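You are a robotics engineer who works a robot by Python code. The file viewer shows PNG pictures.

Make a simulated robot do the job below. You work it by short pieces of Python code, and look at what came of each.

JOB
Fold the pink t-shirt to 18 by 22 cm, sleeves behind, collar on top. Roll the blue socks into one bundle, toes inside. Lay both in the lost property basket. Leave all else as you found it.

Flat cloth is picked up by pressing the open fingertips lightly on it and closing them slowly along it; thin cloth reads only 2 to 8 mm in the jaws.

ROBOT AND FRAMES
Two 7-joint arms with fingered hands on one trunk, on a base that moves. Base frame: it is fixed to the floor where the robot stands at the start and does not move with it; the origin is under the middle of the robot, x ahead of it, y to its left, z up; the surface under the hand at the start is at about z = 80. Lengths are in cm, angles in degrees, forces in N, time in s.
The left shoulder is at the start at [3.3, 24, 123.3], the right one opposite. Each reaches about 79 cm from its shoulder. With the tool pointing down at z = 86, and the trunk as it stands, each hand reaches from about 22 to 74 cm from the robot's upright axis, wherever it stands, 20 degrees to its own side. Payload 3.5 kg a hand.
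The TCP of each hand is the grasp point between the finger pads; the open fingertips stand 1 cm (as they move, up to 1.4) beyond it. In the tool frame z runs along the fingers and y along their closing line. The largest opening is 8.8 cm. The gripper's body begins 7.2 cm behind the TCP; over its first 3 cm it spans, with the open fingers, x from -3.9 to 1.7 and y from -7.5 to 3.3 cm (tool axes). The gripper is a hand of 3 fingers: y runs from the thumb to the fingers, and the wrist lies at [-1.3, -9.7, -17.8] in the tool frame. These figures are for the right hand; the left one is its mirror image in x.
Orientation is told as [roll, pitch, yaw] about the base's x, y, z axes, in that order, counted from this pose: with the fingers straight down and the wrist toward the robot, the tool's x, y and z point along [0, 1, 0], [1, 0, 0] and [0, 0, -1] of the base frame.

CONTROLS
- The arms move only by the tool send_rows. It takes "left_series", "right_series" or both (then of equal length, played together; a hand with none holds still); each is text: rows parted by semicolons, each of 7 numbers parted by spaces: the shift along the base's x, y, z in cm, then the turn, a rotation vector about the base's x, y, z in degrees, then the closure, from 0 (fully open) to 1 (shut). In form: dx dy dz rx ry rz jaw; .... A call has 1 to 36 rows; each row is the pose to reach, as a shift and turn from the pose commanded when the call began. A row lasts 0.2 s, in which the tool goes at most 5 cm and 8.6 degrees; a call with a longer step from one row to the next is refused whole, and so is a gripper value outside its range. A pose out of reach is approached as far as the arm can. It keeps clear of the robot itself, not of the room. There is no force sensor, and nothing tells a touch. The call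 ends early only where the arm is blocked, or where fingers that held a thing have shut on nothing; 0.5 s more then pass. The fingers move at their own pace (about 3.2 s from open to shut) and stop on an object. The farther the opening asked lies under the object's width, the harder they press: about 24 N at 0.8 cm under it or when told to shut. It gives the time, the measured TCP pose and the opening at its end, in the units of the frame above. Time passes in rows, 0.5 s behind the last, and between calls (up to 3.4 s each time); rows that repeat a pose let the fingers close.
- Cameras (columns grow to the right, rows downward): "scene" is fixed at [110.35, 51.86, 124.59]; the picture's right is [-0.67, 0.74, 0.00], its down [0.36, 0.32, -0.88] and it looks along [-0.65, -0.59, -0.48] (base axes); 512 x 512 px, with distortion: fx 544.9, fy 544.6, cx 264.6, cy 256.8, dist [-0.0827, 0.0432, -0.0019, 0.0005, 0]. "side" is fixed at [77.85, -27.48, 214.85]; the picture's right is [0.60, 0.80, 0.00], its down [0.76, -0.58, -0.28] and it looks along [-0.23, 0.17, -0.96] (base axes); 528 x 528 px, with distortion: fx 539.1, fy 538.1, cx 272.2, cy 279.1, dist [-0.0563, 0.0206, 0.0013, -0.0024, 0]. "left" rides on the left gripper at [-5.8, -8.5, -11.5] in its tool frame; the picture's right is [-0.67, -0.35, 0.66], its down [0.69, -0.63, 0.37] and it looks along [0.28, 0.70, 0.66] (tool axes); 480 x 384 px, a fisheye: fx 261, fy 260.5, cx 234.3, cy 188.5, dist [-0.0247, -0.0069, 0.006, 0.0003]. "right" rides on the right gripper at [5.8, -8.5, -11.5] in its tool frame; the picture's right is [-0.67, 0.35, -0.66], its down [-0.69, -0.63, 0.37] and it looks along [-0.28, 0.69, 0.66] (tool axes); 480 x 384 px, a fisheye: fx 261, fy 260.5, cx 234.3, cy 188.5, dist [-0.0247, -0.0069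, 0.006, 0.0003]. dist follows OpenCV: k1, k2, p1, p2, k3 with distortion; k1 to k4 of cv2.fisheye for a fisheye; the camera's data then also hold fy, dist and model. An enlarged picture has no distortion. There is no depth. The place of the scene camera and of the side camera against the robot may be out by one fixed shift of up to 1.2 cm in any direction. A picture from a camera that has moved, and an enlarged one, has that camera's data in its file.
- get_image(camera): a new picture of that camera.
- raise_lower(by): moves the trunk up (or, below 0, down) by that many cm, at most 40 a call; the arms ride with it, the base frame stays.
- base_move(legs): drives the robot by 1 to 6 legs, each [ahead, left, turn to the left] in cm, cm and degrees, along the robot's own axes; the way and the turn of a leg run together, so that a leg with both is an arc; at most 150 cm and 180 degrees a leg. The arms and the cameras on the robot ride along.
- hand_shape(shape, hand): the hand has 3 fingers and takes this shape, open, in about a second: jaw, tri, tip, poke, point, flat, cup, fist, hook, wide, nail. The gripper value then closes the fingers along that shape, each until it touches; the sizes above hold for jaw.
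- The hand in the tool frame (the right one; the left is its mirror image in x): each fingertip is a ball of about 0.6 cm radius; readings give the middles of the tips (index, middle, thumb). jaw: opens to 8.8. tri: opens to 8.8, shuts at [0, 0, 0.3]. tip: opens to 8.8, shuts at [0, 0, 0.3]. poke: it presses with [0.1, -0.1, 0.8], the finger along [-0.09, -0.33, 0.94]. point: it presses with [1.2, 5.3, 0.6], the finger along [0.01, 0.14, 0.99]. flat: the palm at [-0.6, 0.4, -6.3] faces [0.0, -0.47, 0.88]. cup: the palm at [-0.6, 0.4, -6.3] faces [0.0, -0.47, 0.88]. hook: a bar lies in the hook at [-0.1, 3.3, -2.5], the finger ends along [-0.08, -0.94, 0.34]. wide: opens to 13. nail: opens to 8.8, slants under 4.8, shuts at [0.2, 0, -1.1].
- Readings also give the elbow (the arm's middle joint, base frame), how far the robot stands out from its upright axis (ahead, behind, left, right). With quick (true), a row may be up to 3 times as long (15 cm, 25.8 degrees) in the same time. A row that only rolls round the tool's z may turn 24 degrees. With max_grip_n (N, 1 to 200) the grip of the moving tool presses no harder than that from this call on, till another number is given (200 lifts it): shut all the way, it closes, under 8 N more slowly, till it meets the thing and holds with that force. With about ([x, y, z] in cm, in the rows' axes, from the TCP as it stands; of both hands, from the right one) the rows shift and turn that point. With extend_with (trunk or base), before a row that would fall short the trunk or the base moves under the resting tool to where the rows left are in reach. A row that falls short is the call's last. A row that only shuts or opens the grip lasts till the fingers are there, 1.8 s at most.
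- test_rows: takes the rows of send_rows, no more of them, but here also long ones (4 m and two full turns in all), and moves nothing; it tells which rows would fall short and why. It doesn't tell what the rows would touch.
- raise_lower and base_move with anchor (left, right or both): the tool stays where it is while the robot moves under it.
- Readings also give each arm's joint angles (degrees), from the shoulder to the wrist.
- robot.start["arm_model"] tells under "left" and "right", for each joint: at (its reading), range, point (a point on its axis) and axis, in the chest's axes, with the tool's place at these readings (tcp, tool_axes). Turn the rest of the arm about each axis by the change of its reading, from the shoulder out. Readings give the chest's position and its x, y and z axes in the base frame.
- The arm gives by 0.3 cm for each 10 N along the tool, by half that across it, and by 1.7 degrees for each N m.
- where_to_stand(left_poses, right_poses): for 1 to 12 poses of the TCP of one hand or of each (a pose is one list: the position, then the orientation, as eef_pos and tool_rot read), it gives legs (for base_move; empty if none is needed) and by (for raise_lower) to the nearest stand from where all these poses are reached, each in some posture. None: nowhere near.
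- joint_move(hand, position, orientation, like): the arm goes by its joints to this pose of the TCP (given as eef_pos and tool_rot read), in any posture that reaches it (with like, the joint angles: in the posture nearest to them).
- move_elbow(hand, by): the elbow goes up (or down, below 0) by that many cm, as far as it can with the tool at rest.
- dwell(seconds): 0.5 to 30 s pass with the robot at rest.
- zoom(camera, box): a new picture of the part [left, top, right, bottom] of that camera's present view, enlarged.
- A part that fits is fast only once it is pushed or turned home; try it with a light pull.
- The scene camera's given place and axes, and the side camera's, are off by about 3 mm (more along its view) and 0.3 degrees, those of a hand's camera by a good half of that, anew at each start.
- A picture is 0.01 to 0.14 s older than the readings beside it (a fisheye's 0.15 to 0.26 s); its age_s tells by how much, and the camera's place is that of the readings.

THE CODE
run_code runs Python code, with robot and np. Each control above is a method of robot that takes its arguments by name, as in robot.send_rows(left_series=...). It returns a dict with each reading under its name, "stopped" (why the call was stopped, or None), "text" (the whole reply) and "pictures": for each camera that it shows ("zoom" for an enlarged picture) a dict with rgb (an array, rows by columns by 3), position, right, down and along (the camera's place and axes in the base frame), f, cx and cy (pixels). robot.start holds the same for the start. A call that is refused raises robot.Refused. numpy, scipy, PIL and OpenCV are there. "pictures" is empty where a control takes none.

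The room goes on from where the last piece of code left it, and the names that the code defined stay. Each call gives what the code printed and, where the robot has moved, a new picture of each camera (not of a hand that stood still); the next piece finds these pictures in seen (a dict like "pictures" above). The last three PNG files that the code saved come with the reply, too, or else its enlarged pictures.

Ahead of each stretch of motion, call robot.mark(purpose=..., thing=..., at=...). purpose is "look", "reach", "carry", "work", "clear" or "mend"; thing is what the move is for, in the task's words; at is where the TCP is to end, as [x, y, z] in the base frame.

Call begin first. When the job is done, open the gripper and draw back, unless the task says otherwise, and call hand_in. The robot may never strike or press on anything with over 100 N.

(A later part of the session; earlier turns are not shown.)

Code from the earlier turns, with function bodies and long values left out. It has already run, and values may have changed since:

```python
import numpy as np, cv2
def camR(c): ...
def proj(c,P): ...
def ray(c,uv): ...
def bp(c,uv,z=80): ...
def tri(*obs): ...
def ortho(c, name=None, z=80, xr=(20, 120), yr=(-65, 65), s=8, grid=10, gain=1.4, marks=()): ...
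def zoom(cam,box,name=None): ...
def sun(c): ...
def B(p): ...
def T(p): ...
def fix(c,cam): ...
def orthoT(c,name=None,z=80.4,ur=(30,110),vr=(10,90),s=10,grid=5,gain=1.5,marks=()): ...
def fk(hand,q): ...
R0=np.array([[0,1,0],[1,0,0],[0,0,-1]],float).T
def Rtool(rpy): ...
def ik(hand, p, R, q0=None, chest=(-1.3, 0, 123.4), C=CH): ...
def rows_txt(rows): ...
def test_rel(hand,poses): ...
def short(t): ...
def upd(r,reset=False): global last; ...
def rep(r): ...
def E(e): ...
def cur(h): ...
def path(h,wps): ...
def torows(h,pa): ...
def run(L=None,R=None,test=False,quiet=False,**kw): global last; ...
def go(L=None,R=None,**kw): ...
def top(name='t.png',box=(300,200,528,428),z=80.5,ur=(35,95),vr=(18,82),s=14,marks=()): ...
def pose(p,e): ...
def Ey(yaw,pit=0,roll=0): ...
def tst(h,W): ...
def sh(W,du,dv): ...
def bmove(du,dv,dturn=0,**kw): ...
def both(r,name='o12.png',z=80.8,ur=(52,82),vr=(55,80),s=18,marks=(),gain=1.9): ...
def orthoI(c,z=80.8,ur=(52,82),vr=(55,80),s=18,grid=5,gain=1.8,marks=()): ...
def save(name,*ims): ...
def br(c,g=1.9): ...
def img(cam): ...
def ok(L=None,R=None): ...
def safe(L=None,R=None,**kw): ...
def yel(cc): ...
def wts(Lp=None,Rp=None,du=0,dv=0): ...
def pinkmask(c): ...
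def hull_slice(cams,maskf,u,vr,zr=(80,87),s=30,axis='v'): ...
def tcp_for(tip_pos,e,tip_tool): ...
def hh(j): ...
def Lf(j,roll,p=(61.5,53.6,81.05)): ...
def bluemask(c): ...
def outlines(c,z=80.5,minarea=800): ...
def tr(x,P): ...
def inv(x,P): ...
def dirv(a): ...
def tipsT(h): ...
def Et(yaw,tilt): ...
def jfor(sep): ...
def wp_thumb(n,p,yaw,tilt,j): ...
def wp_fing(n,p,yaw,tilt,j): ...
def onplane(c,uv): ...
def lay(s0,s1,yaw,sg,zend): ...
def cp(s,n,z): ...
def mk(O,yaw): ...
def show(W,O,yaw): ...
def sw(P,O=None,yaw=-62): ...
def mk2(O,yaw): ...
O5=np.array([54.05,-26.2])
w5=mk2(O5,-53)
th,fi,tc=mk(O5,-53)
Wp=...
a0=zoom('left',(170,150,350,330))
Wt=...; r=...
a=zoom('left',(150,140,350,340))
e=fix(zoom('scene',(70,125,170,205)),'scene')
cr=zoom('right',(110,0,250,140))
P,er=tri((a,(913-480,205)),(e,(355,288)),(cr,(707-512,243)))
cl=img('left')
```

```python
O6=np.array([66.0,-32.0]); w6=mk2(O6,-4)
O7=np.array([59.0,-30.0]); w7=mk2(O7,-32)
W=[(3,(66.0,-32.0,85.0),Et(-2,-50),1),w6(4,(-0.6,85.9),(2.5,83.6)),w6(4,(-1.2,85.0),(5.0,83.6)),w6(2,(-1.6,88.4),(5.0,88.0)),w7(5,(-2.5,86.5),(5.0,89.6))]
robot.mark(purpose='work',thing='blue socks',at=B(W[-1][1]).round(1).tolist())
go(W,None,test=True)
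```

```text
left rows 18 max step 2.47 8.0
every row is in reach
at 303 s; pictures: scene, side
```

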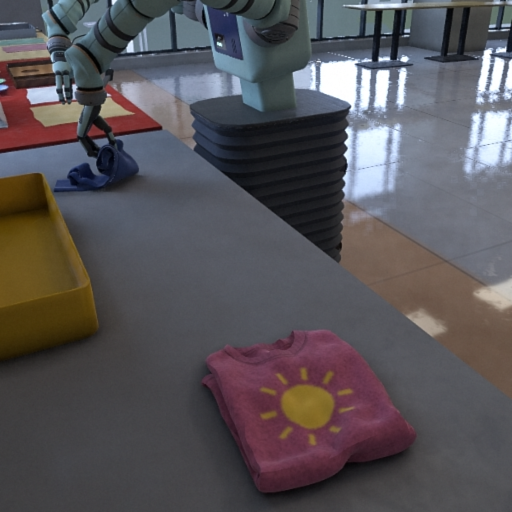

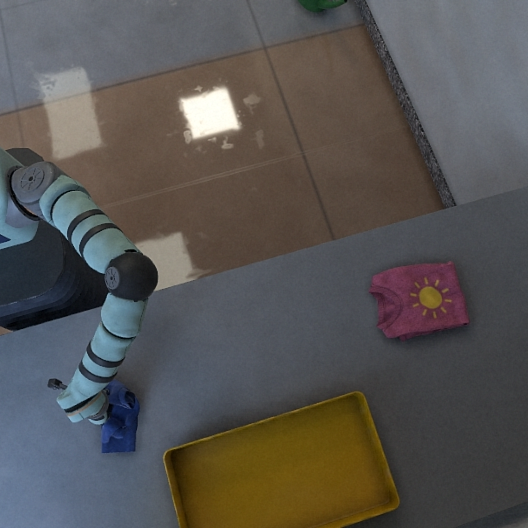

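```python
r=go(W,None)
a=zoom('left',(150,130,370,340)); e=fix(zoom('scene',(50,130,150,205)),'scene'); cr=zoom('right',(130,10,260,140))
save('a.png',br(a,2.4),br(e,1.8),br(cr,2))
c=top('t.png',box=(60,350,180,470),z=82.5,ur=(50,80),vr=(-42,-18),s=20)
```

```text
t 306.9 stopped None
  left [ 59.88 -30.57  88.35] [  0.1 -23.6 -32.1] open 6.86 elbow [ 37.  -0. 118.] q [  84.   88. -108.  135.   -9.  -38.  118.] tips [[-0.53, 4.02, 0.26], [0.98, 4.01, 0.3], [0.0, -4.1, 0.27]]
  right [ 66.18 -61.42  93.04] [ 0.  -0.3 70. ] open 3.41 elbow [ 46. -92. 120.] q [ 98.  64. -94. 103. 123. -41. -12.] tips [[0.47, 2.21, 0.31], [-0.97, 2.34, 0.33], [-0.05, -2.4, 0.18]]
  base [ 14.8 -50.7] -0.5 chest [ 17.  -50.5 113.2] [-21.0, 24.4]
at 307 s; pictures: scene, left, side, a.png, t.png
```

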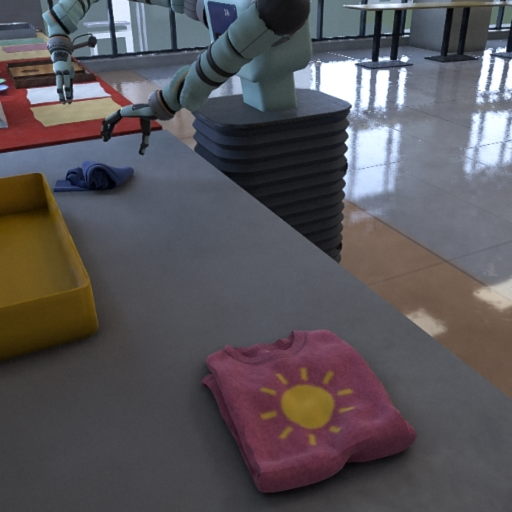

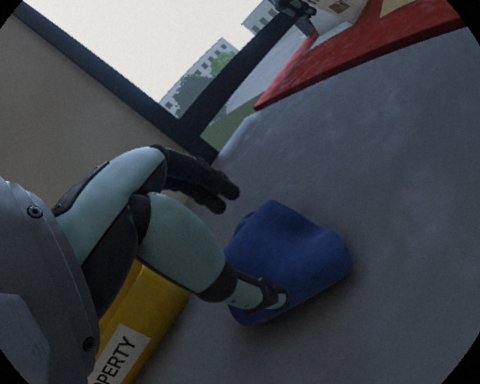

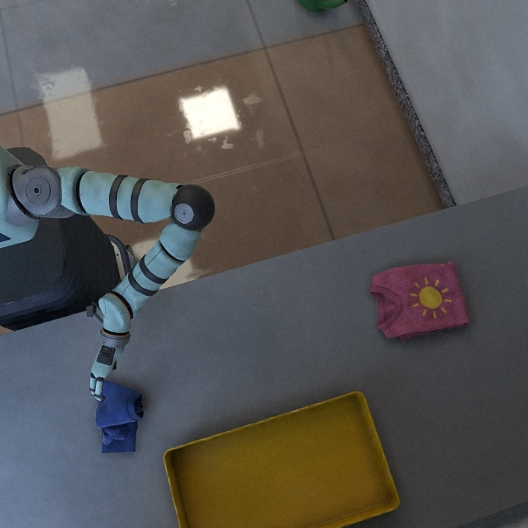

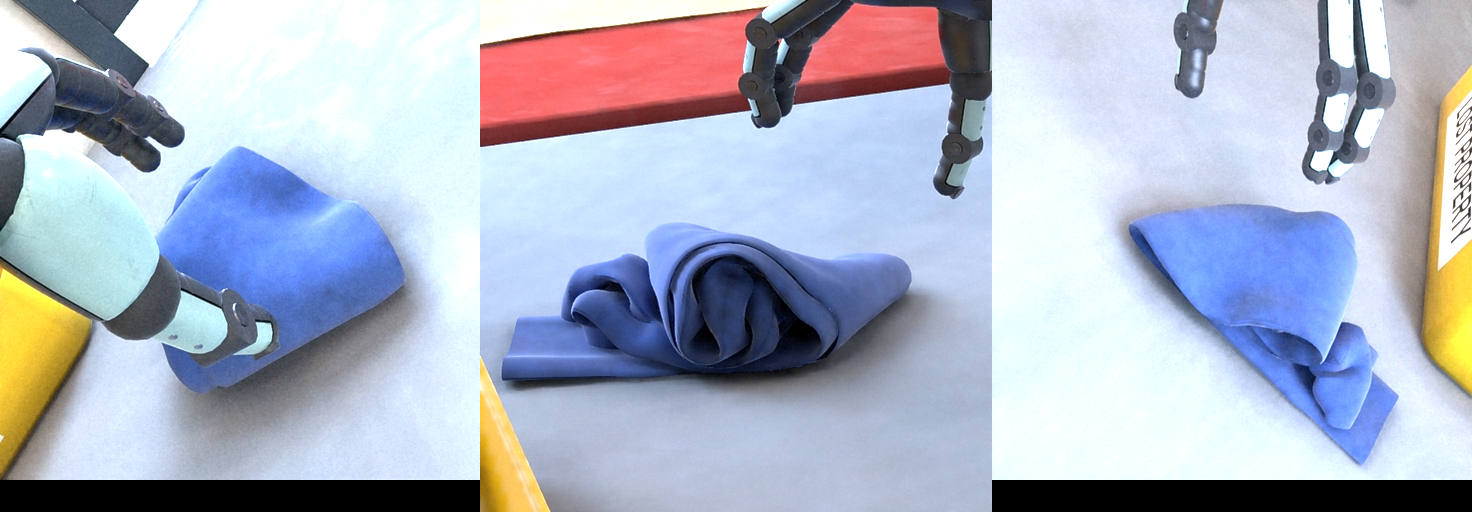

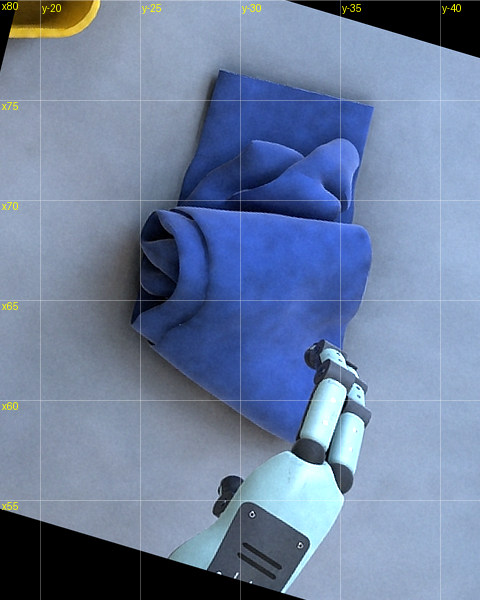

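```python
P,er=tri((a,(403,280)),(e,(910-480,275)),(cr,(1131-992,228))); print('outer',T(P).round(1),er)
P,er=tri((a,(190,390)),(e,(830-480,345))); print('inner',T(P).round(1),er)
O7=np.array([59.7,-30.0]); w7=mk2(O7,-27); th,fi,tc=mk(O7,-27)
Wp=[w7(3,(-2.0,81.8),(5.6,86.4)),w7(2,(-1.2,80.55),(6.0,85.0)),w7(4,(1.4,80.55),(5.9,83.5)),w7(3,(3.0,80.8),(5.6,82.5)),th(3,4.0,81.5,31,1.0),(2,None,None,None)]
print(Wp[4][1])
Wt=[(4,(56.0,-30.2,82.4),Et(-24,27),1),(4,(57.6,-30.6,85.5),Et(-18,0),1),(3,(61.2,-31.4,87.3),Et(-11,-22),1),(2,(64.0,-32,87.0),Et(-6,-35),1),(3,(67.0,-32.6,85.4),Et(0,-50),1)]
go(Wp+Wt,None,test=True)
robot.mark(purpose='reach',thing='blue socks',at=B(Wp[4][1]).round(1).tolist())
r=safe(Wp,None)
a0=zoom('left',(170,150,350,330)); e=fix(zoom('scene',(50,130,150,205)),'scene'); cr=zoom('right',(130,10,260,140))
save('a.png',br(a0,2.4),br(e,1.8),br(cr,2))
```

```text
outer [ 57.6 -32.9  81. ] [0.26, 0.34, 0.36]
inner [ 63.3 -24.7  81.9] [0.32, 0.32]
(np.float64(63.63049063411133), np.float64(-32.002685007079215), np.float64(81.98045630508645))
left rows 33 max step 2.7 7.7
every row is in reach
t 310.7 stopped None
  left [ 63.54 -32.05  82.01] [ -0.  -30.9 -27. ] open 1.07 elbow [ 40.  -2. 110.] q [  68.   74. -100.  123.  -23.  -51.  133.] tips [[-0.45, 1.13, 0.32], [0.84, 1.06, 0.42], [-0.09, -0.67, 0.07]]
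  right [ 66.22 -61.46  93.03] [ 0.  -0.3 70. ] open 3.41 elbow [ 46. -92. 120.] q [ 98.  64. -94. 103. 123. -41. -12.] tips [[0.47, 2.21, 0.31], [-0.97, 2.34, 0.33], [-0.05, -2.4, 0.18]]
  base [ 14.8 -50.7] -0.4 chest [ 17.1 -50.5 113.2] [-21.0, 24.4]
at 311 s; pictures: scene, left, side, a.png
```

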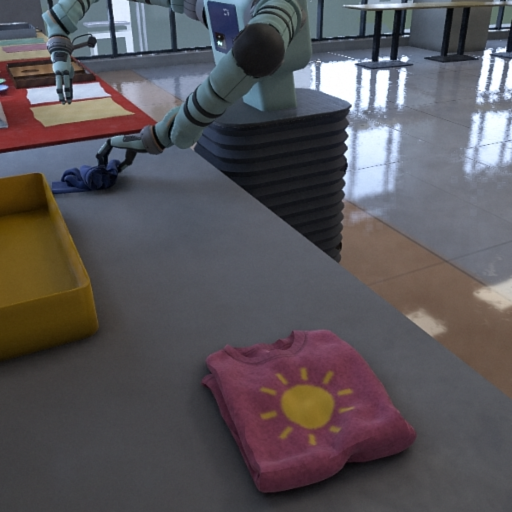

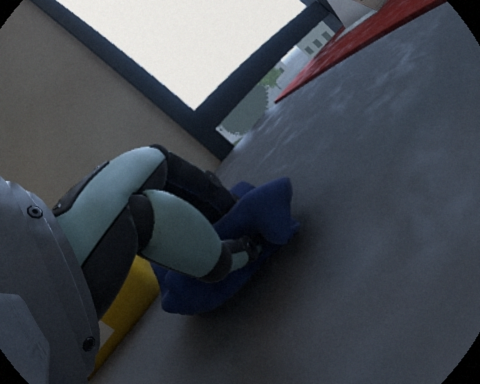

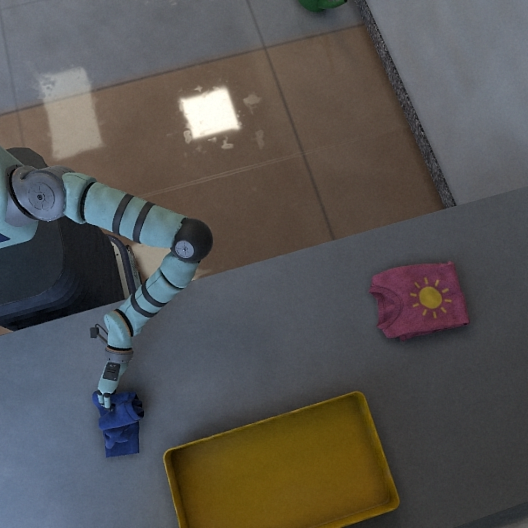

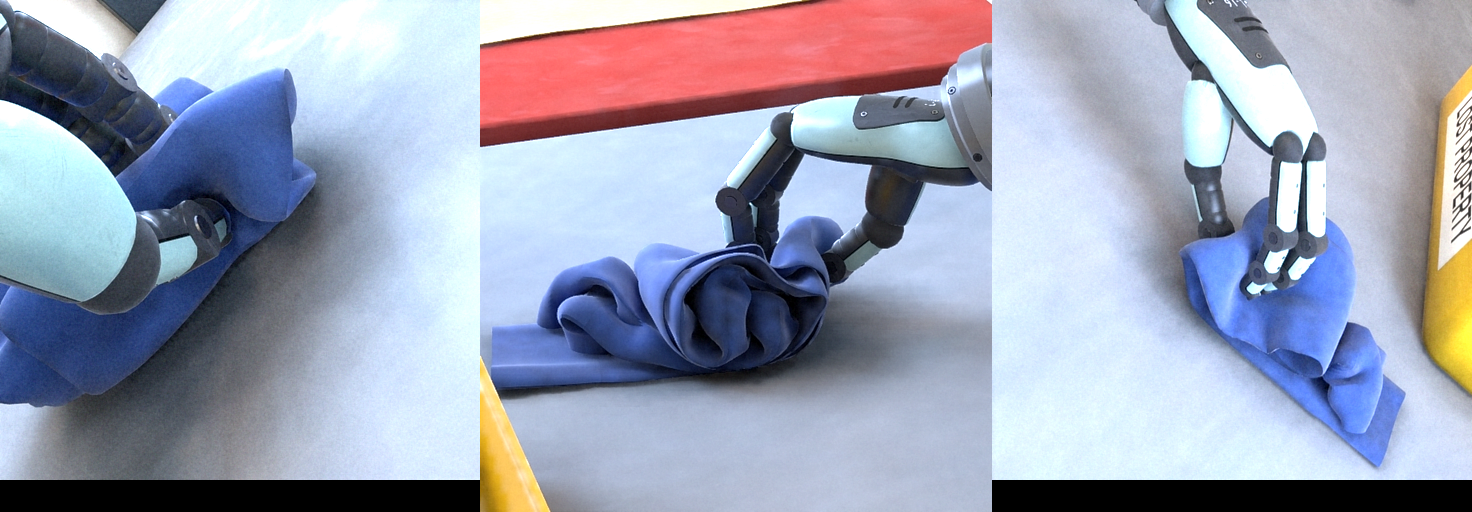

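```python
robot.mark(purpose='work',thing='blue socks',at=B([67,-32.6,85.4]).round(1).tolist())
Wt=[(4,(56.0,-31.0,82.4),Et(-24,27),1),(4,(57.6,-31.4,85.5),Et(-18,0),1),(3,(61.2,-32.0,87.3),Et(-11,-22),1),(2,(64.0,-32.4,87.0),Et(-6,-35),1)]
r=safe(Wt,None)
a=zoom('left',(150,140,350,340)); e=fix(zoom('scene',(60,120,160,205)),'scene'); cr=zoom('right',(110,0,250,140))
save('a.png',br(a,2.4),br(e,1.8),br(cr,2))
c=top('t.png',box=(60,350,180,470),z=82,ur=(50,80),vr=(-42,-18),s=20)
```

```text
t 313.8 stopped None
  left [ 64.01 -32.48  86.98] [-0.1 34.8 -6.1] open 0.88 elbow [ 49. -13. 122.] q [ 106.   56. -112.   96.  121.  -67.   67.] tips [[-0.47, 0.89, 0.3], [0.87, 0.88, 0.17], [-0.13, -0.8, 0.08]]
  right [ 66.26 -61.51  93.01] [ 0.  -0.3 70. ] open 3.41 elbow [ 46. -92. 120.] q [ 98.  64. -94. 103. 122. -41. -12.] tips [[0.47, 2.21, 0.31], [-0.97, 2.34, 0.33], [-0.05, -2.4, 0.18]]
  base [ 14.8 -50.7] -0.4 chest [ 17.2 -50.6 113.3] [-21.0, 24.4]
at 314 s; pictures: scene, left, side, a.png, t.png
```

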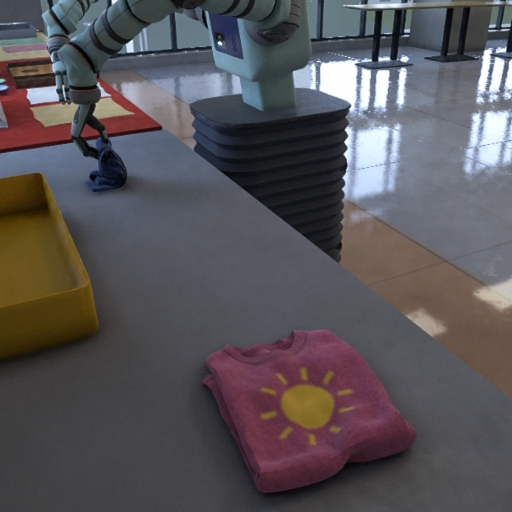

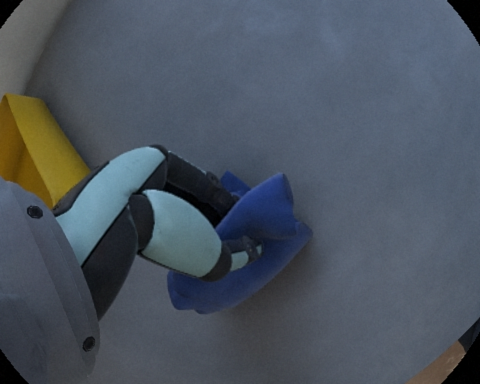

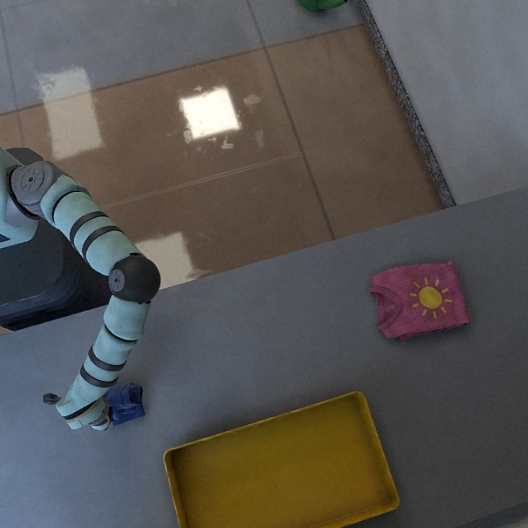

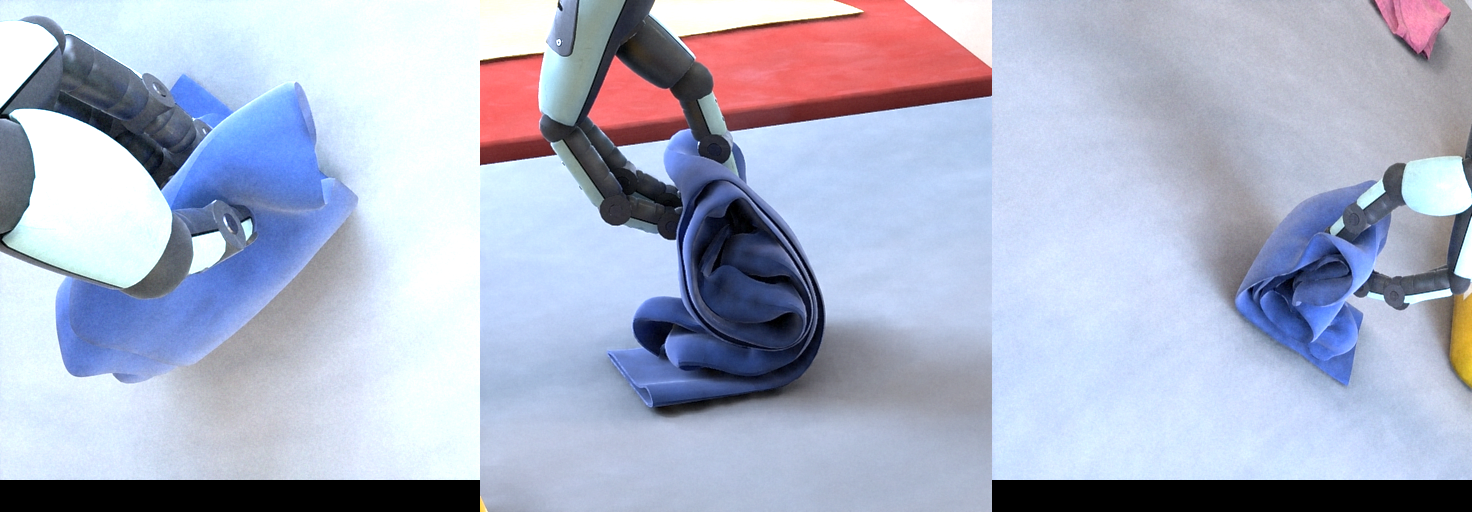

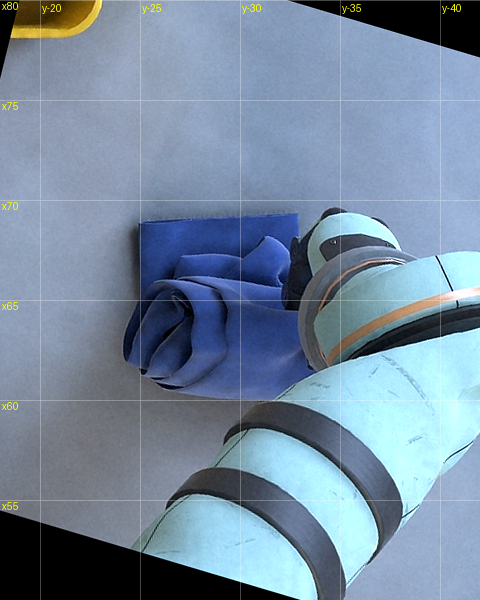

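```python
O8=np.array([69.0,-31.0]); w8=mk2(O8,2)
W=[(2,(66.8,-31.7,86.3),Et(-1,-42),1),(2,(69.0,-31.0,84.4),Et(2,-44),1),w8(3,(-0.7,85.2),(2.2,83.2)),w8(3,(-1.4,84.5),(4.6,83.0)),w8(3,(-2.0,89.5),(4.6,89.0)),(4,(64.5,-30.0,92),Et(2,10),0.05)]
robot.mark(purpose='work',thing='blue socks',at=B(W[-1][1]).round(1).tolist())
go(W,None,test=True)
r=safe(W,None)
a=zoom('left',(150,130,370,340)); e=fix(zoom('scene',(50,130,150,205)),'scene'); cr=zoom('right',(130,10,260,140))
save('a.png',br(a,2.4),br(e,1.8),br(cr,2))
c=top('t.png',box=(60,350,180,470),z=82.5,ur=(50,80),vr=(-42,-18),s=20)
```

```text
left rows 17 max step 2.44 6.5
every row is in reach
t 318.2 stopped None
  left [ 64.44 -30.03  92.07] [  0.1 -10.1   1.9] open 7.96 elbow [ 43.  -7. 125.] q [ 113.   72. -120.  132.   50.  -70.  131.] tips [[-0.54, 4.46, 0.41], [0.98, 4.69, 0.42], [0.03, -4.86, 0.18]]
  right [ 66.22 -61.47  93.03] [ 0.  -0.3 70. ] open 3.41 elbow [ 46. -92. 120.] q [ 98.  64. -94. 103. 123. -41. -12.] tips [[0.47, 2.21, 0.31], [-0.97, 2.34, 0.33], [-0.05, -2.4, 0.18]]
  base [ 14.8 -50.7] -0.4 chest [ 17.1 -50.5 113.3] [-21.0, 24.4]
at 318 s; pictures: scene, left, side, a.png, t.png
```

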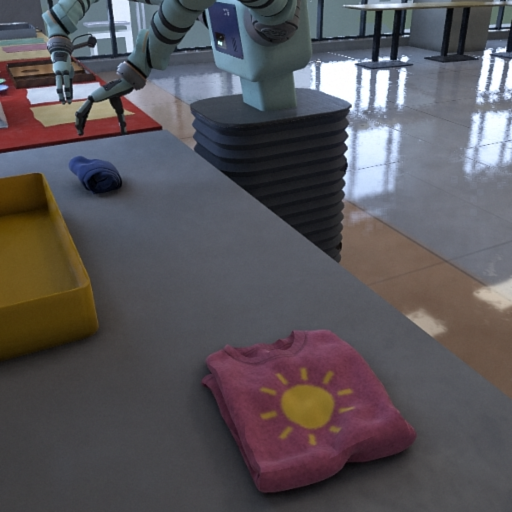

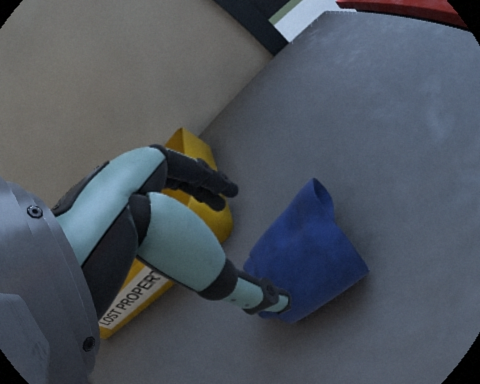

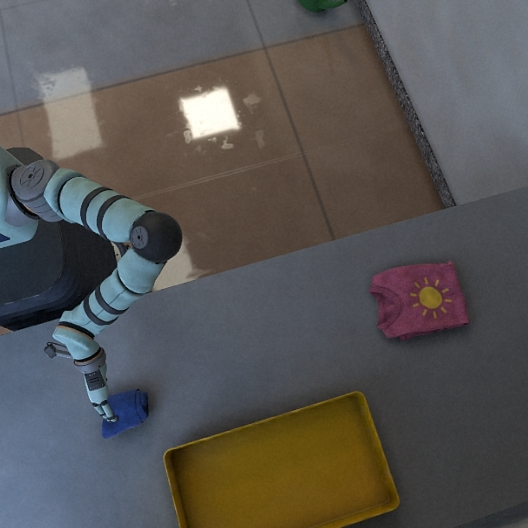

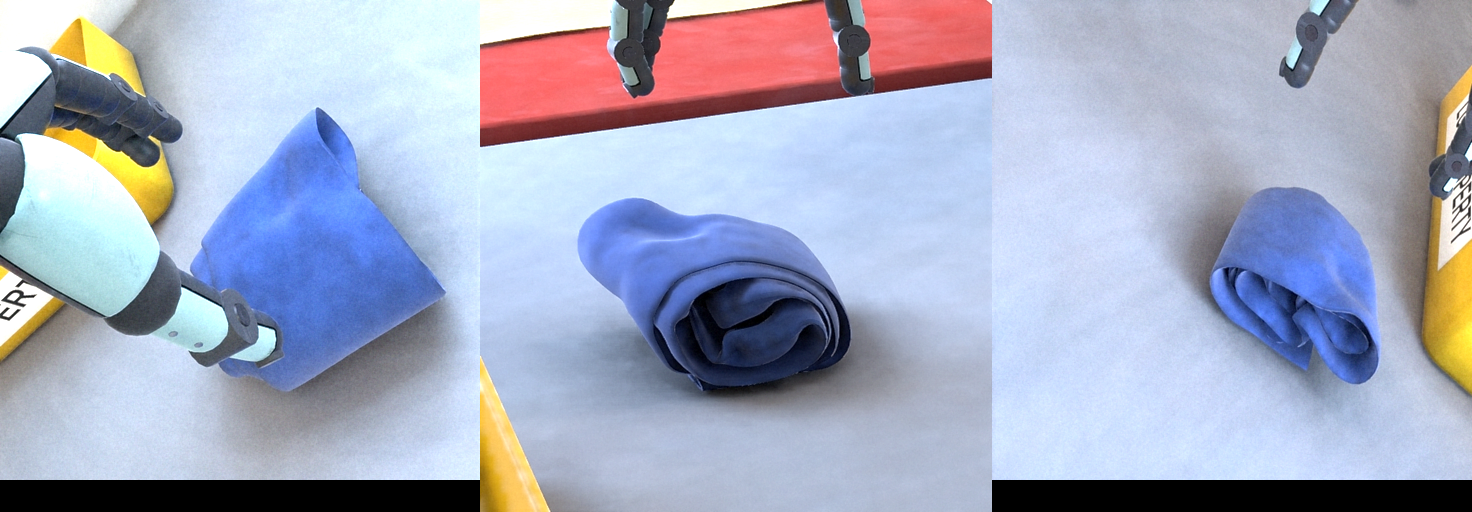

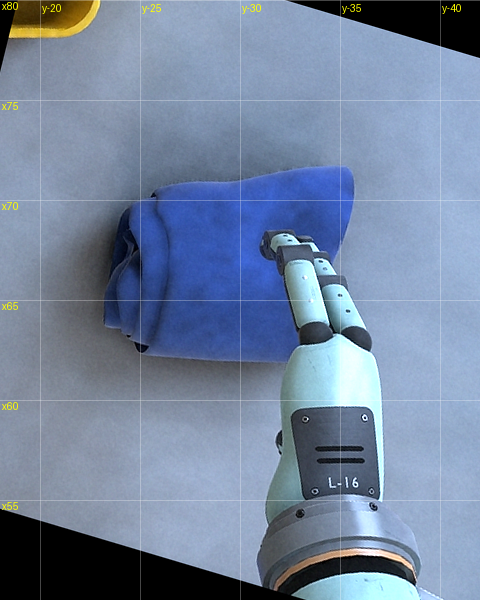

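```python
g=(66.6,-28.7)
W=[(3,(*g,87.5),Et(2,4),0.0),(5,(*g,81.3),Et(2,2),0.0),(5,(*g,81.2),Et(2,2),0.4),(5,(*g,82.0),Et(2,2),0.74),(2,None,None,None)]
robot.mark(purpose='reach',thing='blue socks',at=B([*g,82]).round(1).tolist())
r=safe(W,None,max_grip_n=8)
robot.mark(purpose='carry',thing='blue socks',at=B([88,13,83]).round(1).tolist())
r=safe([(4,(*g,89),None,None)],None)
a=zoom('left',(130,120,370,350)); e=fix(zoom('scene',(50,105,160,205)),'scene'); cr=zoom('right',(120,0,260,140))
save('a.png',br(a,2.4),br(e,1.8),br(cr,2))
```

```text
t 323.6 stopped None
  left [ 66.55 -28.73  81.99] [ 0.1 -1.9  1.9] open 2.47 elbow [ 47.  -9. 120.] q [ 101.   63. -122.  116.   45.  -57.  127.] tips [[-0.56, 1.46, 0.1], [0.92, 1.85, 0.31], [0.05, -1.31, 0.12]]
  right [ 66.23 -61.49  93.02] [ 0.  -0.3 70. ] open 3.41 elbow [ 46. -92. 120.] q [ 98.  64. -94. 103. 123. -41. -12.] tips [[0.47, 2.21, 0.31], [-0.97, 2.34, 0.33], [-0.05, -2.4, 0.18]]
  base [ 14.8 -50.7] -0.4 chest [ 17.1 -50.5 113.2] [-21.0, 24.4]
t 325.1 stopped None
  left [ 66.47 -28.76  89.04] [ 0.1 -1.9  2. ] open 2.05 elbow [ 44.  -8. 125.] q [ 113.   69. -123.  121.   57.  -57.  119.] tips [[-0.52, 1.56, 0.38], [0.92, 1.85, 0.31], [0.01, -1.78, 0.25]]
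  right [ 66.2  -61.5   93.03] [ 0.  -0.3 70. ] open 3.41 elbow [ 46. -92. 120.] q [ 98.  64. -94. 103. 123. -41. -12.] tips [[0.47, 2.21, 0.31], [-0.97, 2.34, 0.33], [-0.05, -2.4, 0.18]]
  base [ 14.8 -50.7] -0.4 chest [ 17.1 -50.5 113.2] [-21.0, 24.4]
at 326 s; pictures: scene, left, side, a.png
```

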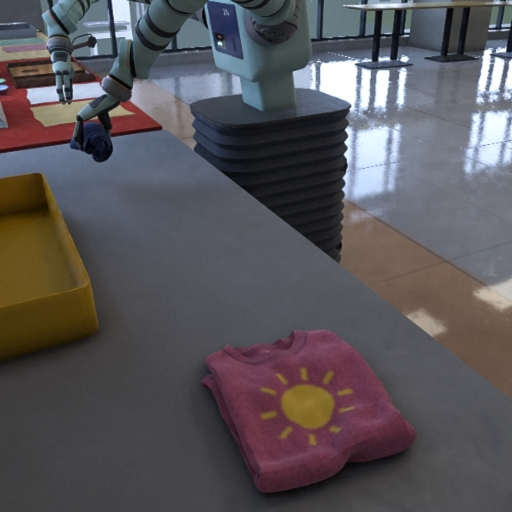

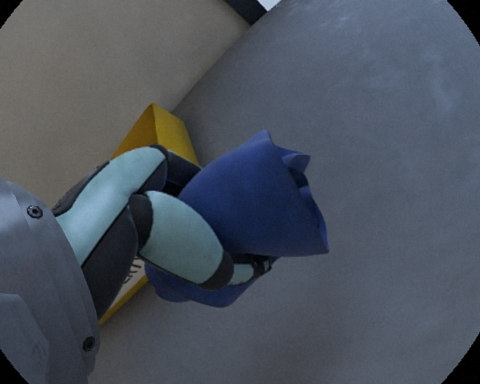

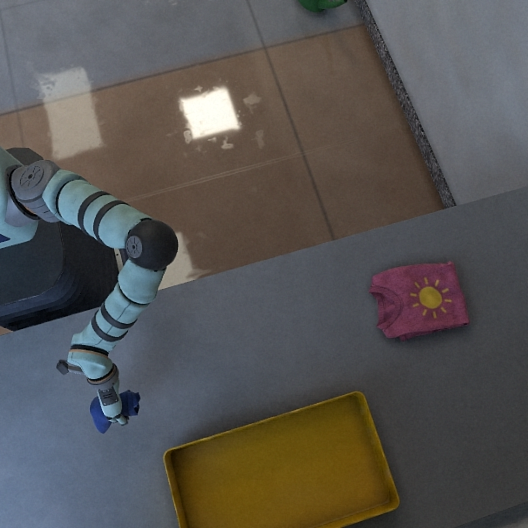

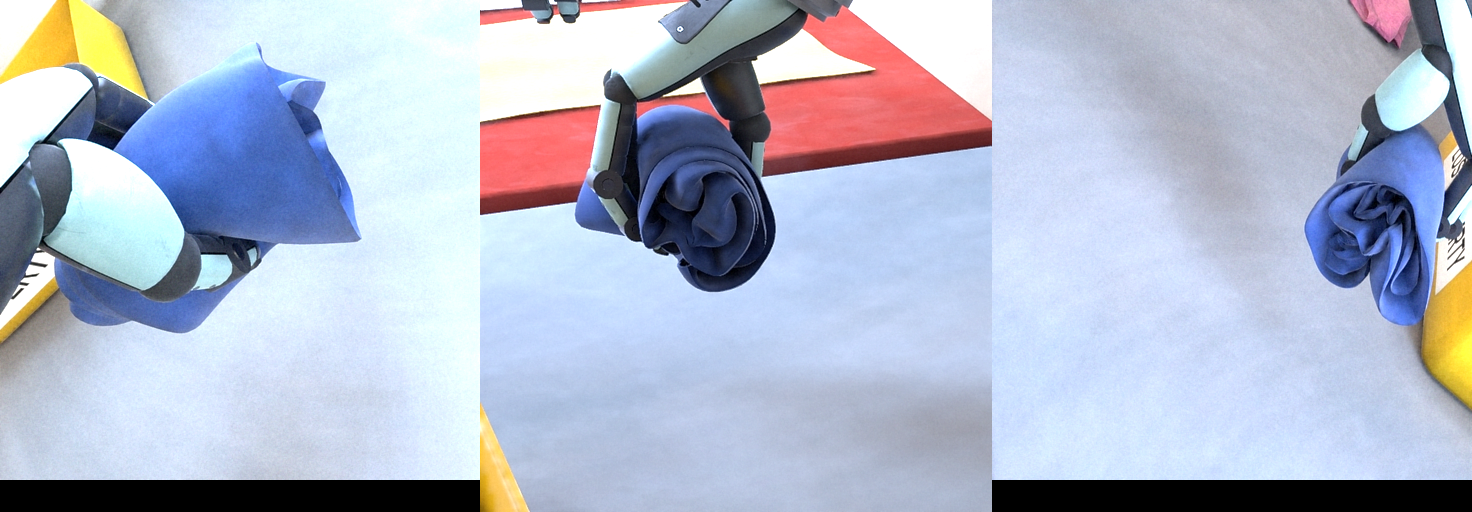

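```python
r=bmove(0.5,44.5)
W=[(4,(72,16,94.5),Et(0,6),None),(5,(88.5,16,93.5),Et(0,10),None),(5,(88.5,16,82.8),Et(0,8),None)]
go(W,None,test=True)
c=top('t.png',box=(150,370,420,528),z=88,ur=(72,110),vr=(-28,32),s=14)
```

```text
t 330.2 stopped None
  left [66.94 16.29 89.03] [ 0.2 -1.9  2.1] open 2.05 elbow [ 45.  37. 125.] q [ 113.   69. -123.  121.   57.  -57.  119.] tips [[-0.48, 1.6, 0.35], [0.92, 1.85, 0.31], [0.01, -1.78, 0.25]]
  right [ 66.68 -16.48  93.  ] [ 0.  -0.4 70.2] open 3.41 elbow [ 47. -47. 120.] q [ 98.  64. -94. 103. 122. -41. -12.] tips [[0.47, 2.21, 0.31], [-0.97, 2.34, 0.33], [-0.05, -2.4, 0.18]]
  base [15.3 -5.5] -0.2 chest [ 17.5  -5.7 113.2] [-21.0, 24.5]
left rows 14 max step 4.46 1.2
every row is in reach
at 330 s; pictures: scene, right, left, side, t.png
```

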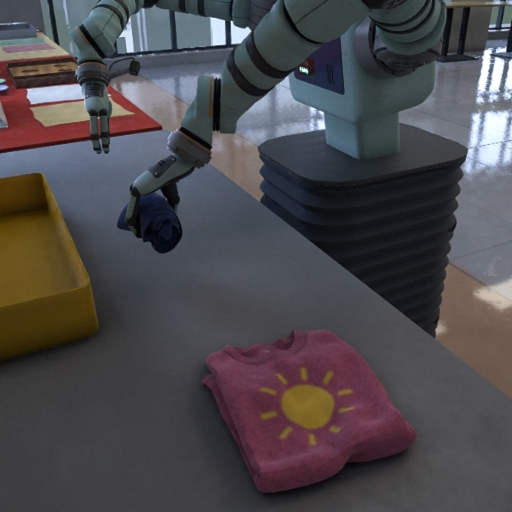

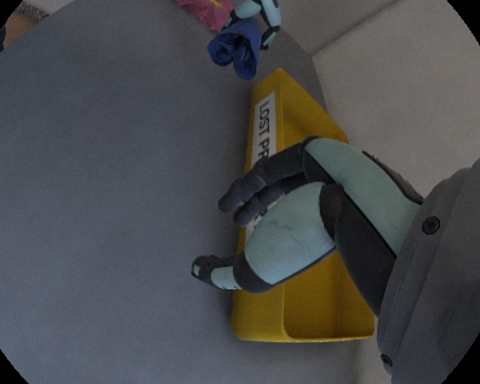

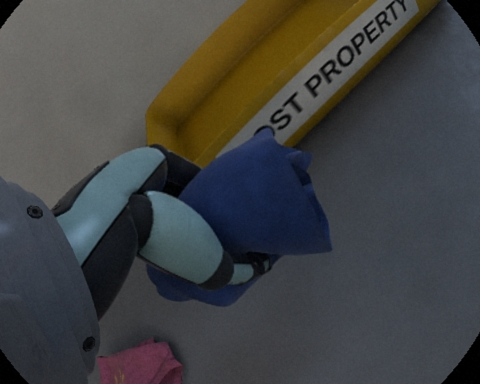

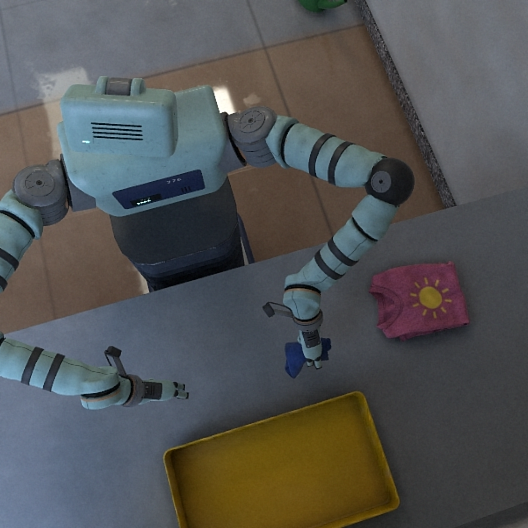

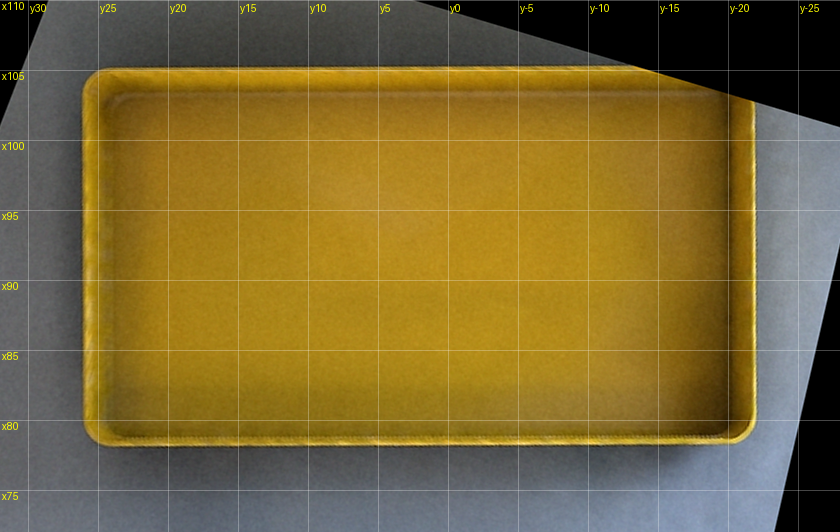

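```python
robot.mark(purpose='carry',thing='blue socks',at=B([88.8,16,82.5]).round(1).tolist())
W=[(3,(71.5,16.2,93.2),Et(1,5),None),(4,(84.5,16,93.3),Et(0,8),None),(3,(88.8,16,89.5),Et(0,7),None),(4,(88.8,16,82.5),Et(0,5),None)]
go(W,None,test=True)
r=safe(W,None)
robot.mark(purpose='clear',thing='blue socks',at=B([84,16,95]).round(1).tolist())
W=[(8,(88.8,16,82.3),None,0.15),(3,(88.8,16,83.0),None,0.0),(4,(88.5,16,92),Et(0,8),None)]
r=safe(W,None)
a=zoom('left',(130,120,370,350)); s_=zoom('side',(290,380,410,500))
save('a.png',br(a,2.2),br(s_,1.6))
```

```text
left rows 14 max step 3.73 1.1
every row is in reach
t 334.2 stopped None
  left [88.83 16.15 82.45] [ 0.1 -5.   0. ] open 2.03 elbow [ 53.  25. 113.] q [  94.   37. -116.   49.   91.  -28.   60.] tips [[-0.52, 1.52, 0.41], [0.88, 1.74, 0.26], [0.01, -1.78, 0.25]]
  right [ 66.66 -16.37  93.02] [ 0.  -0.3 70.2] open 3.41 elbow [ 47. -47. 120.] q [ 98.  64. -94. 103. 122. -41. -11.] tips [[0.47, 2.21, 0.31], [-0.97, 2.34, 0.33], [-0.05, -2.4, 0.18]]
  base [15.3 -5.5] -0.2 chest [ 17.6  -5.6 113.2] [-21.0, 24.5]
t 339.5 stopped None
  left [88.48 16.11 92.03] [-0.1 -8.1  0.1] open 8.55 elbow [ 52.  27. 120.] q [ 107.   45. -120.   64.   89.  -32.   69.] tips [[-0.59, 5.01, 0.23], [0.95, 4.99, 0.31], [-0.04, -5.07, 0.12]]
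  right [ 66.67 -16.38  93.03] [ 0.  -0.3 70.2] open 3.41 elbow [ 47. -47. 120.] q [ 99.  64. -94. 103. 122. -41. -11.] tips [[0.47, 2.21, 0.31], [-0.97, 2.34, 0.33], [-0.05, -2.4, 0.18]]
  base [15.3 -5.5] -0.2 chest [ 17.6  -5.6 113.1] [-21.0, 24.5]
at 339 s; pictures: scene, left, side, a.png
```

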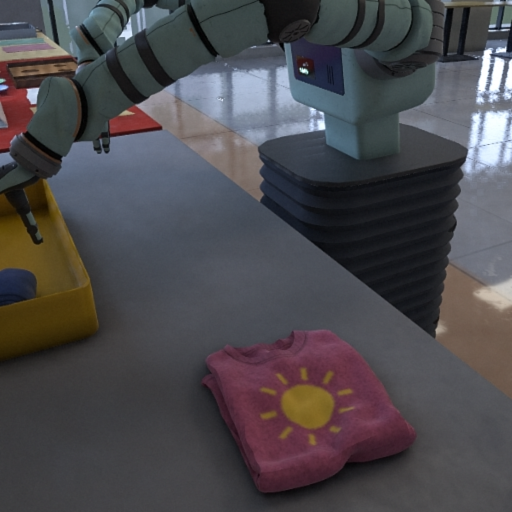

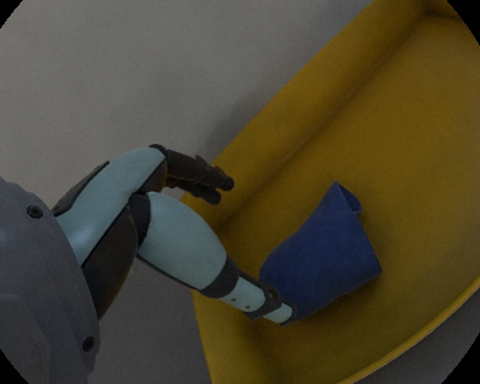

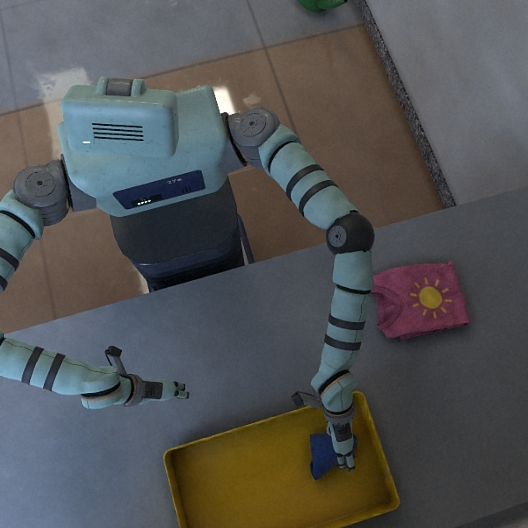

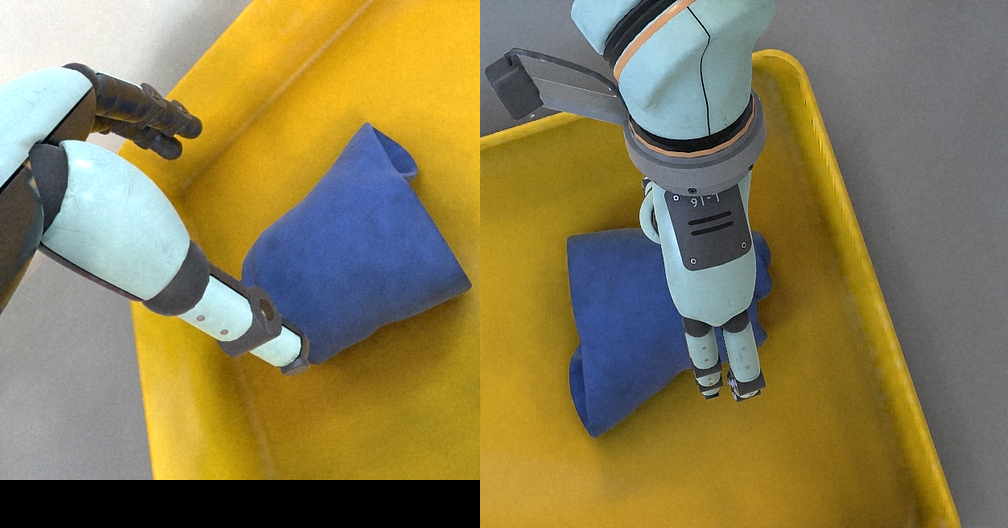

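```python
c=top('t.png',box=(355,240,485,370),z=82,ur=(46,76),vr=(31,66),s=24)
e=fix(zoom('scene',(195,315,425,505)),'scene'); save('a.png',br(e,1.7))
```

```text
at 339 s; pictures: t.png, a.png
```

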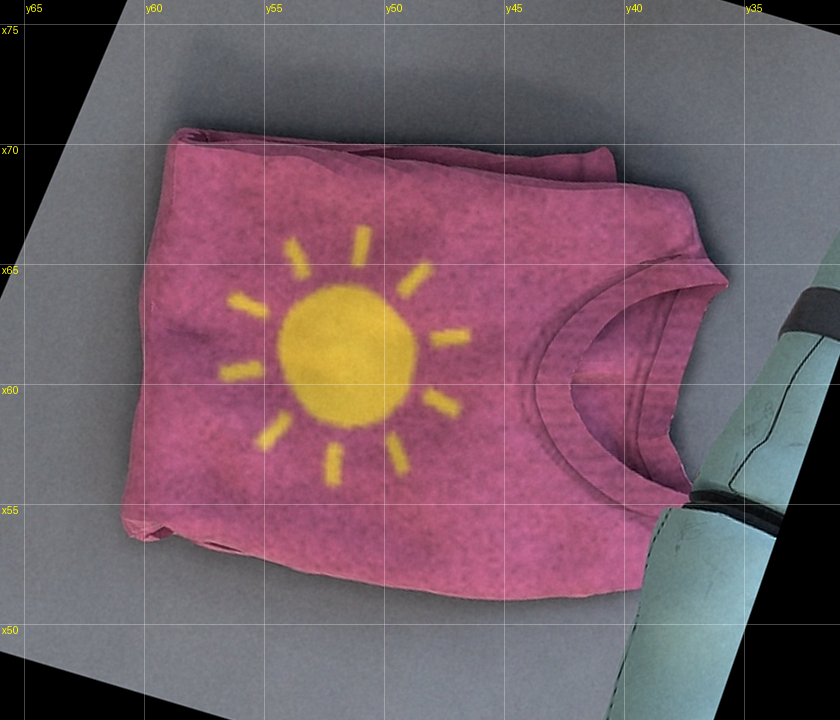

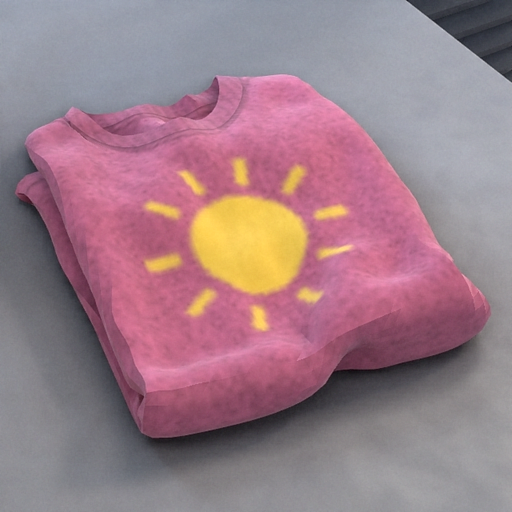

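```python
def chk(h,poses,base,chest=(2.3,0,113.2)):
    q=last[h+'_joint angles']
    for p,e in poses:
        r_=ik(h,np.array(p)-[base[0],base[1],0],e.as_matrix()@R0,q,chest=chest); q=r_[0]; print(h[0],np.round(p,1),r_[0],r_[1],r_[2]+[base[0],base[1],0])
PL=[((56.5,56.3,82),Et(-24,30)),((62,55.6,92),Et(-24,35)),((66,55,107),Et(-24,40))]
PR=[((54.6,45.3,82),Et(12,30)),((60,44.6,92),Et(12,35)),((64,44,107),Et(12,40))]
chk('left',PL,(5,48)); chk('right',PR,(5,48))
BL=[((92,0,107),Et(-18,42)),((98,0,96.5),Et(-18,45)),((90,0,91),Et(-18,28)),((86.5,0,82.6),Et(-18,5)),((86.5,-3,82.6),Et(-18,0))]
BR=[((92,-11.5,107),Et(18,42)),((98,-11.5,96.5),Et(18,45)),((90,-11.5,91),Et(18,28)),((86.5,-11.5,82.6),Et(18,5)),((86.5,-14.5,82.6),Et(18,0))]
chk('left',BL,(15.5,-6)); chk('right',BR,(15.5,-6))
print(wts(BL,BR,0.2,-0.5))
print(wts(PL,PR,-10.3,53.5))
```

```text
l [56.5 56.3 82. ] [ 63.  52. -93. 115.  -0. -63. 121.] 0.0 [ 36.  90. 106.]
l [62.  55.6 92. ] [ 75.  56. -89. 115.   9. -59. 117.] 0.0 [ 37.  89. 112.]
l [ 66  55 107] [ 93.  61. -86. 114.  26. -52. 109.] 0.0 [ 37.  89. 120.]
r [54.6 45.3 82. ] [ 101.   20. -132.  113.  157.   97.  -61.] 0.0 [ 43.  26. 117.]
r [60.  44.6 92. ] [ 111.   32. -127.  116.  162.   87.  -64.] 0.0 [ 42.  22. 124.]
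r [ 64  44 107] [  66.   41.  -51.  116.  162.   91. -139.] 0.01 [ 39.  12. 106.]
l [ 92   0 107] [ 92.  40. -84.  69.  26. -33.  94.] 0.0 [ 52.5  26.  117. ]
l [98.   0.  96.5] [ 77.  15. -55.  25. -12.  -5.  82.] 0.01 [ 52.5  15.  107. ]
l [90  0 91] [ 75.  31. -74.  61.  34. -34.  73.] 0.0 [ 52.5  24.  108. ]
l [86.5  0.  82.6] [ 74.  22. -70.  46.  69. -47.  43.] 0.0 [ 52.5  20.  106. ]
l [86.5 -3.  82.6] [ 78.  11. -66.  29.  77. -51.  33.] 0.0 [ 52.5  14.  106. ]
r [ 92.  -11.5 107. ] [ 75.  32. -49.  68.  31. -41.  60.] 0.0 [ 52.5 -37.  109. ]
r [ 98.  -11.5  96.5] [ 76.  12. -43.  23.  10.  -5.  48.] 0.01 [ 52.5 -27.  107. ]
r [ 90.  -11.5  91. ] [ 64.  24. -47.  61.  33. -41.  50.] 0.0 [ 50.5 -34.  102. ]
r [ 86.5 -11.5  82.6] [ 67.  16. -46.  45.  55. -56.  36.] 0.0 [ 51.5 -30.  102. ]
r [ 86.5 -14.5  82.6] [ 68.  17. -44.  41.  62. -61.  30.] 0.0 [ 51.5 -30.  103. ]
legs: [[7.5, 0.0, 0.0]] by: -10.0
legs: [] by: 0.0
at 339 s; pictures: scene, side
```

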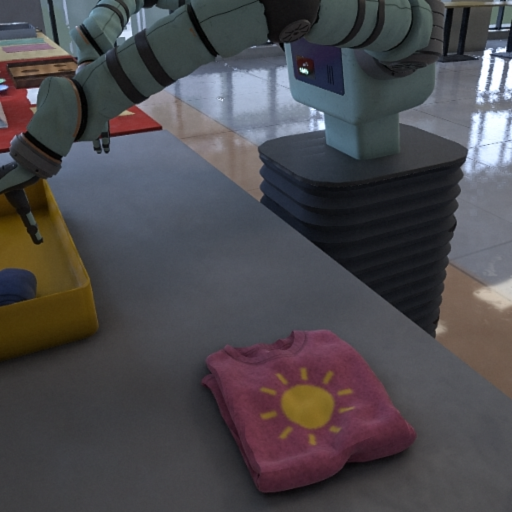

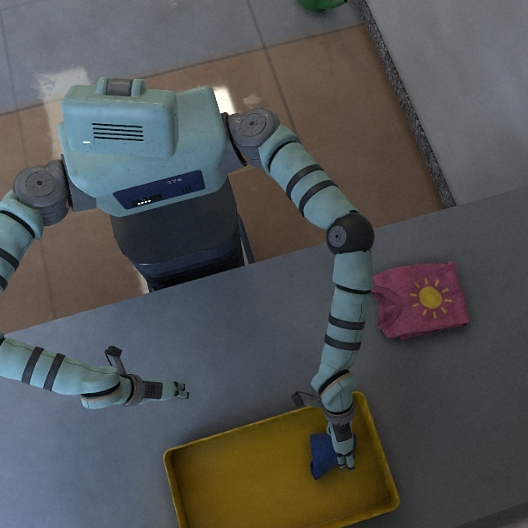

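```python
def layW(v0,yaw,ut=98):
    return [(10,(82,v0,106),Et(yaw,38),None),(3,(ut-4,v0,105.5),Et(yaw,42),None),(4,(ut,v0,96.5),Et(yaw,45),None),(4,(90.5,v0,91),Et(yaw,28),None),(4,(87,v0,83),Et(yaw,6),None),(3,(86.8,v0-3,82.6),Et(yaw,2),None)]
for ut in (98,96.5):
    go(layW(0.5,-18,ut),layW(-11.5,18,ut),test=True)
```

```text
left rows 28 max step 5.41 5.5
right rows 28 max step 4.88 6.4
every row is in reach
left rows 28 max step 4.7 5.5
right rows 28 max step 4.19 6.4
every row is in reach
at 339 s; pictures: scene, side
```

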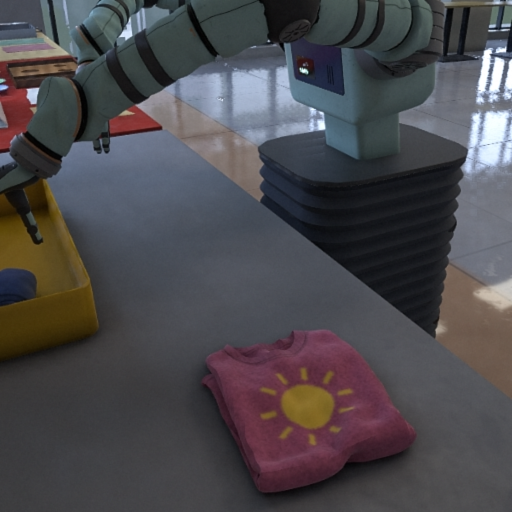

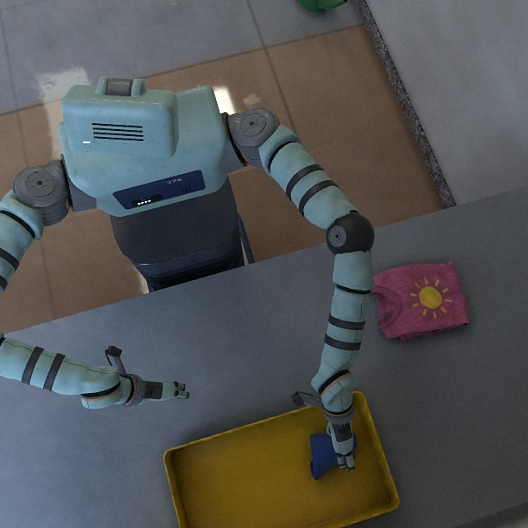

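```python
robot.mark(purpose='reach',thing='pink t-shirt',at=B([54,57.3,85]).round(1).tolist())
r=bmove(-10.3,53.5)
EL=np.array([53.3,57.5]); ER=np.array([51.1,44.6])
wL=mk2(EL,-24); wR=mk2(ER,12)
WL=[(7,(59,59.5,90.5),Et(-17,20),0.25),wL(4,(-2.0,84.0),(4.8,87.6))]
WR=[(7,(53.6,42.5,89.5),Et(30,18),0.4),wR(4,(-2.0,84.0),(4.8,87.6))]
go(WL,WR,test=True)
```

```text
t 343.1 stopped None
  left [78.11 70.17 91.96] [-0.1 -8.1  0.4] open 8.55 elbow [ 41.  81. 120.] q [ 107.   46. -120.   64.   89.  -31.   69.] tips [[-0.59, 5.01, 0.23], [0.95, 4.99, 0.31], [-0.04, -5.07, 0.12]]
  right [56.46 37.52 93.04] [ 0.  -0.3 70.5] open 3.41 elbow [ 37.   7. 120.] q [ 99.  64. -94. 103. 122. -41. -11.] tips [[0.47, 2.21, 0.31], [-0.97, 2.34, 0.33], [-0.05, -2.4, 0.18]]
  base [ 5.1 48.1] 0.0 chest [  7.4  48.1 113.1] [-20.9, 24.6]
left rows 11 max step 4.15 3.0
right rows 11 max step 1.16 6.3
every row is in reach
at 343 s; pictures: scene, right, left, side
```

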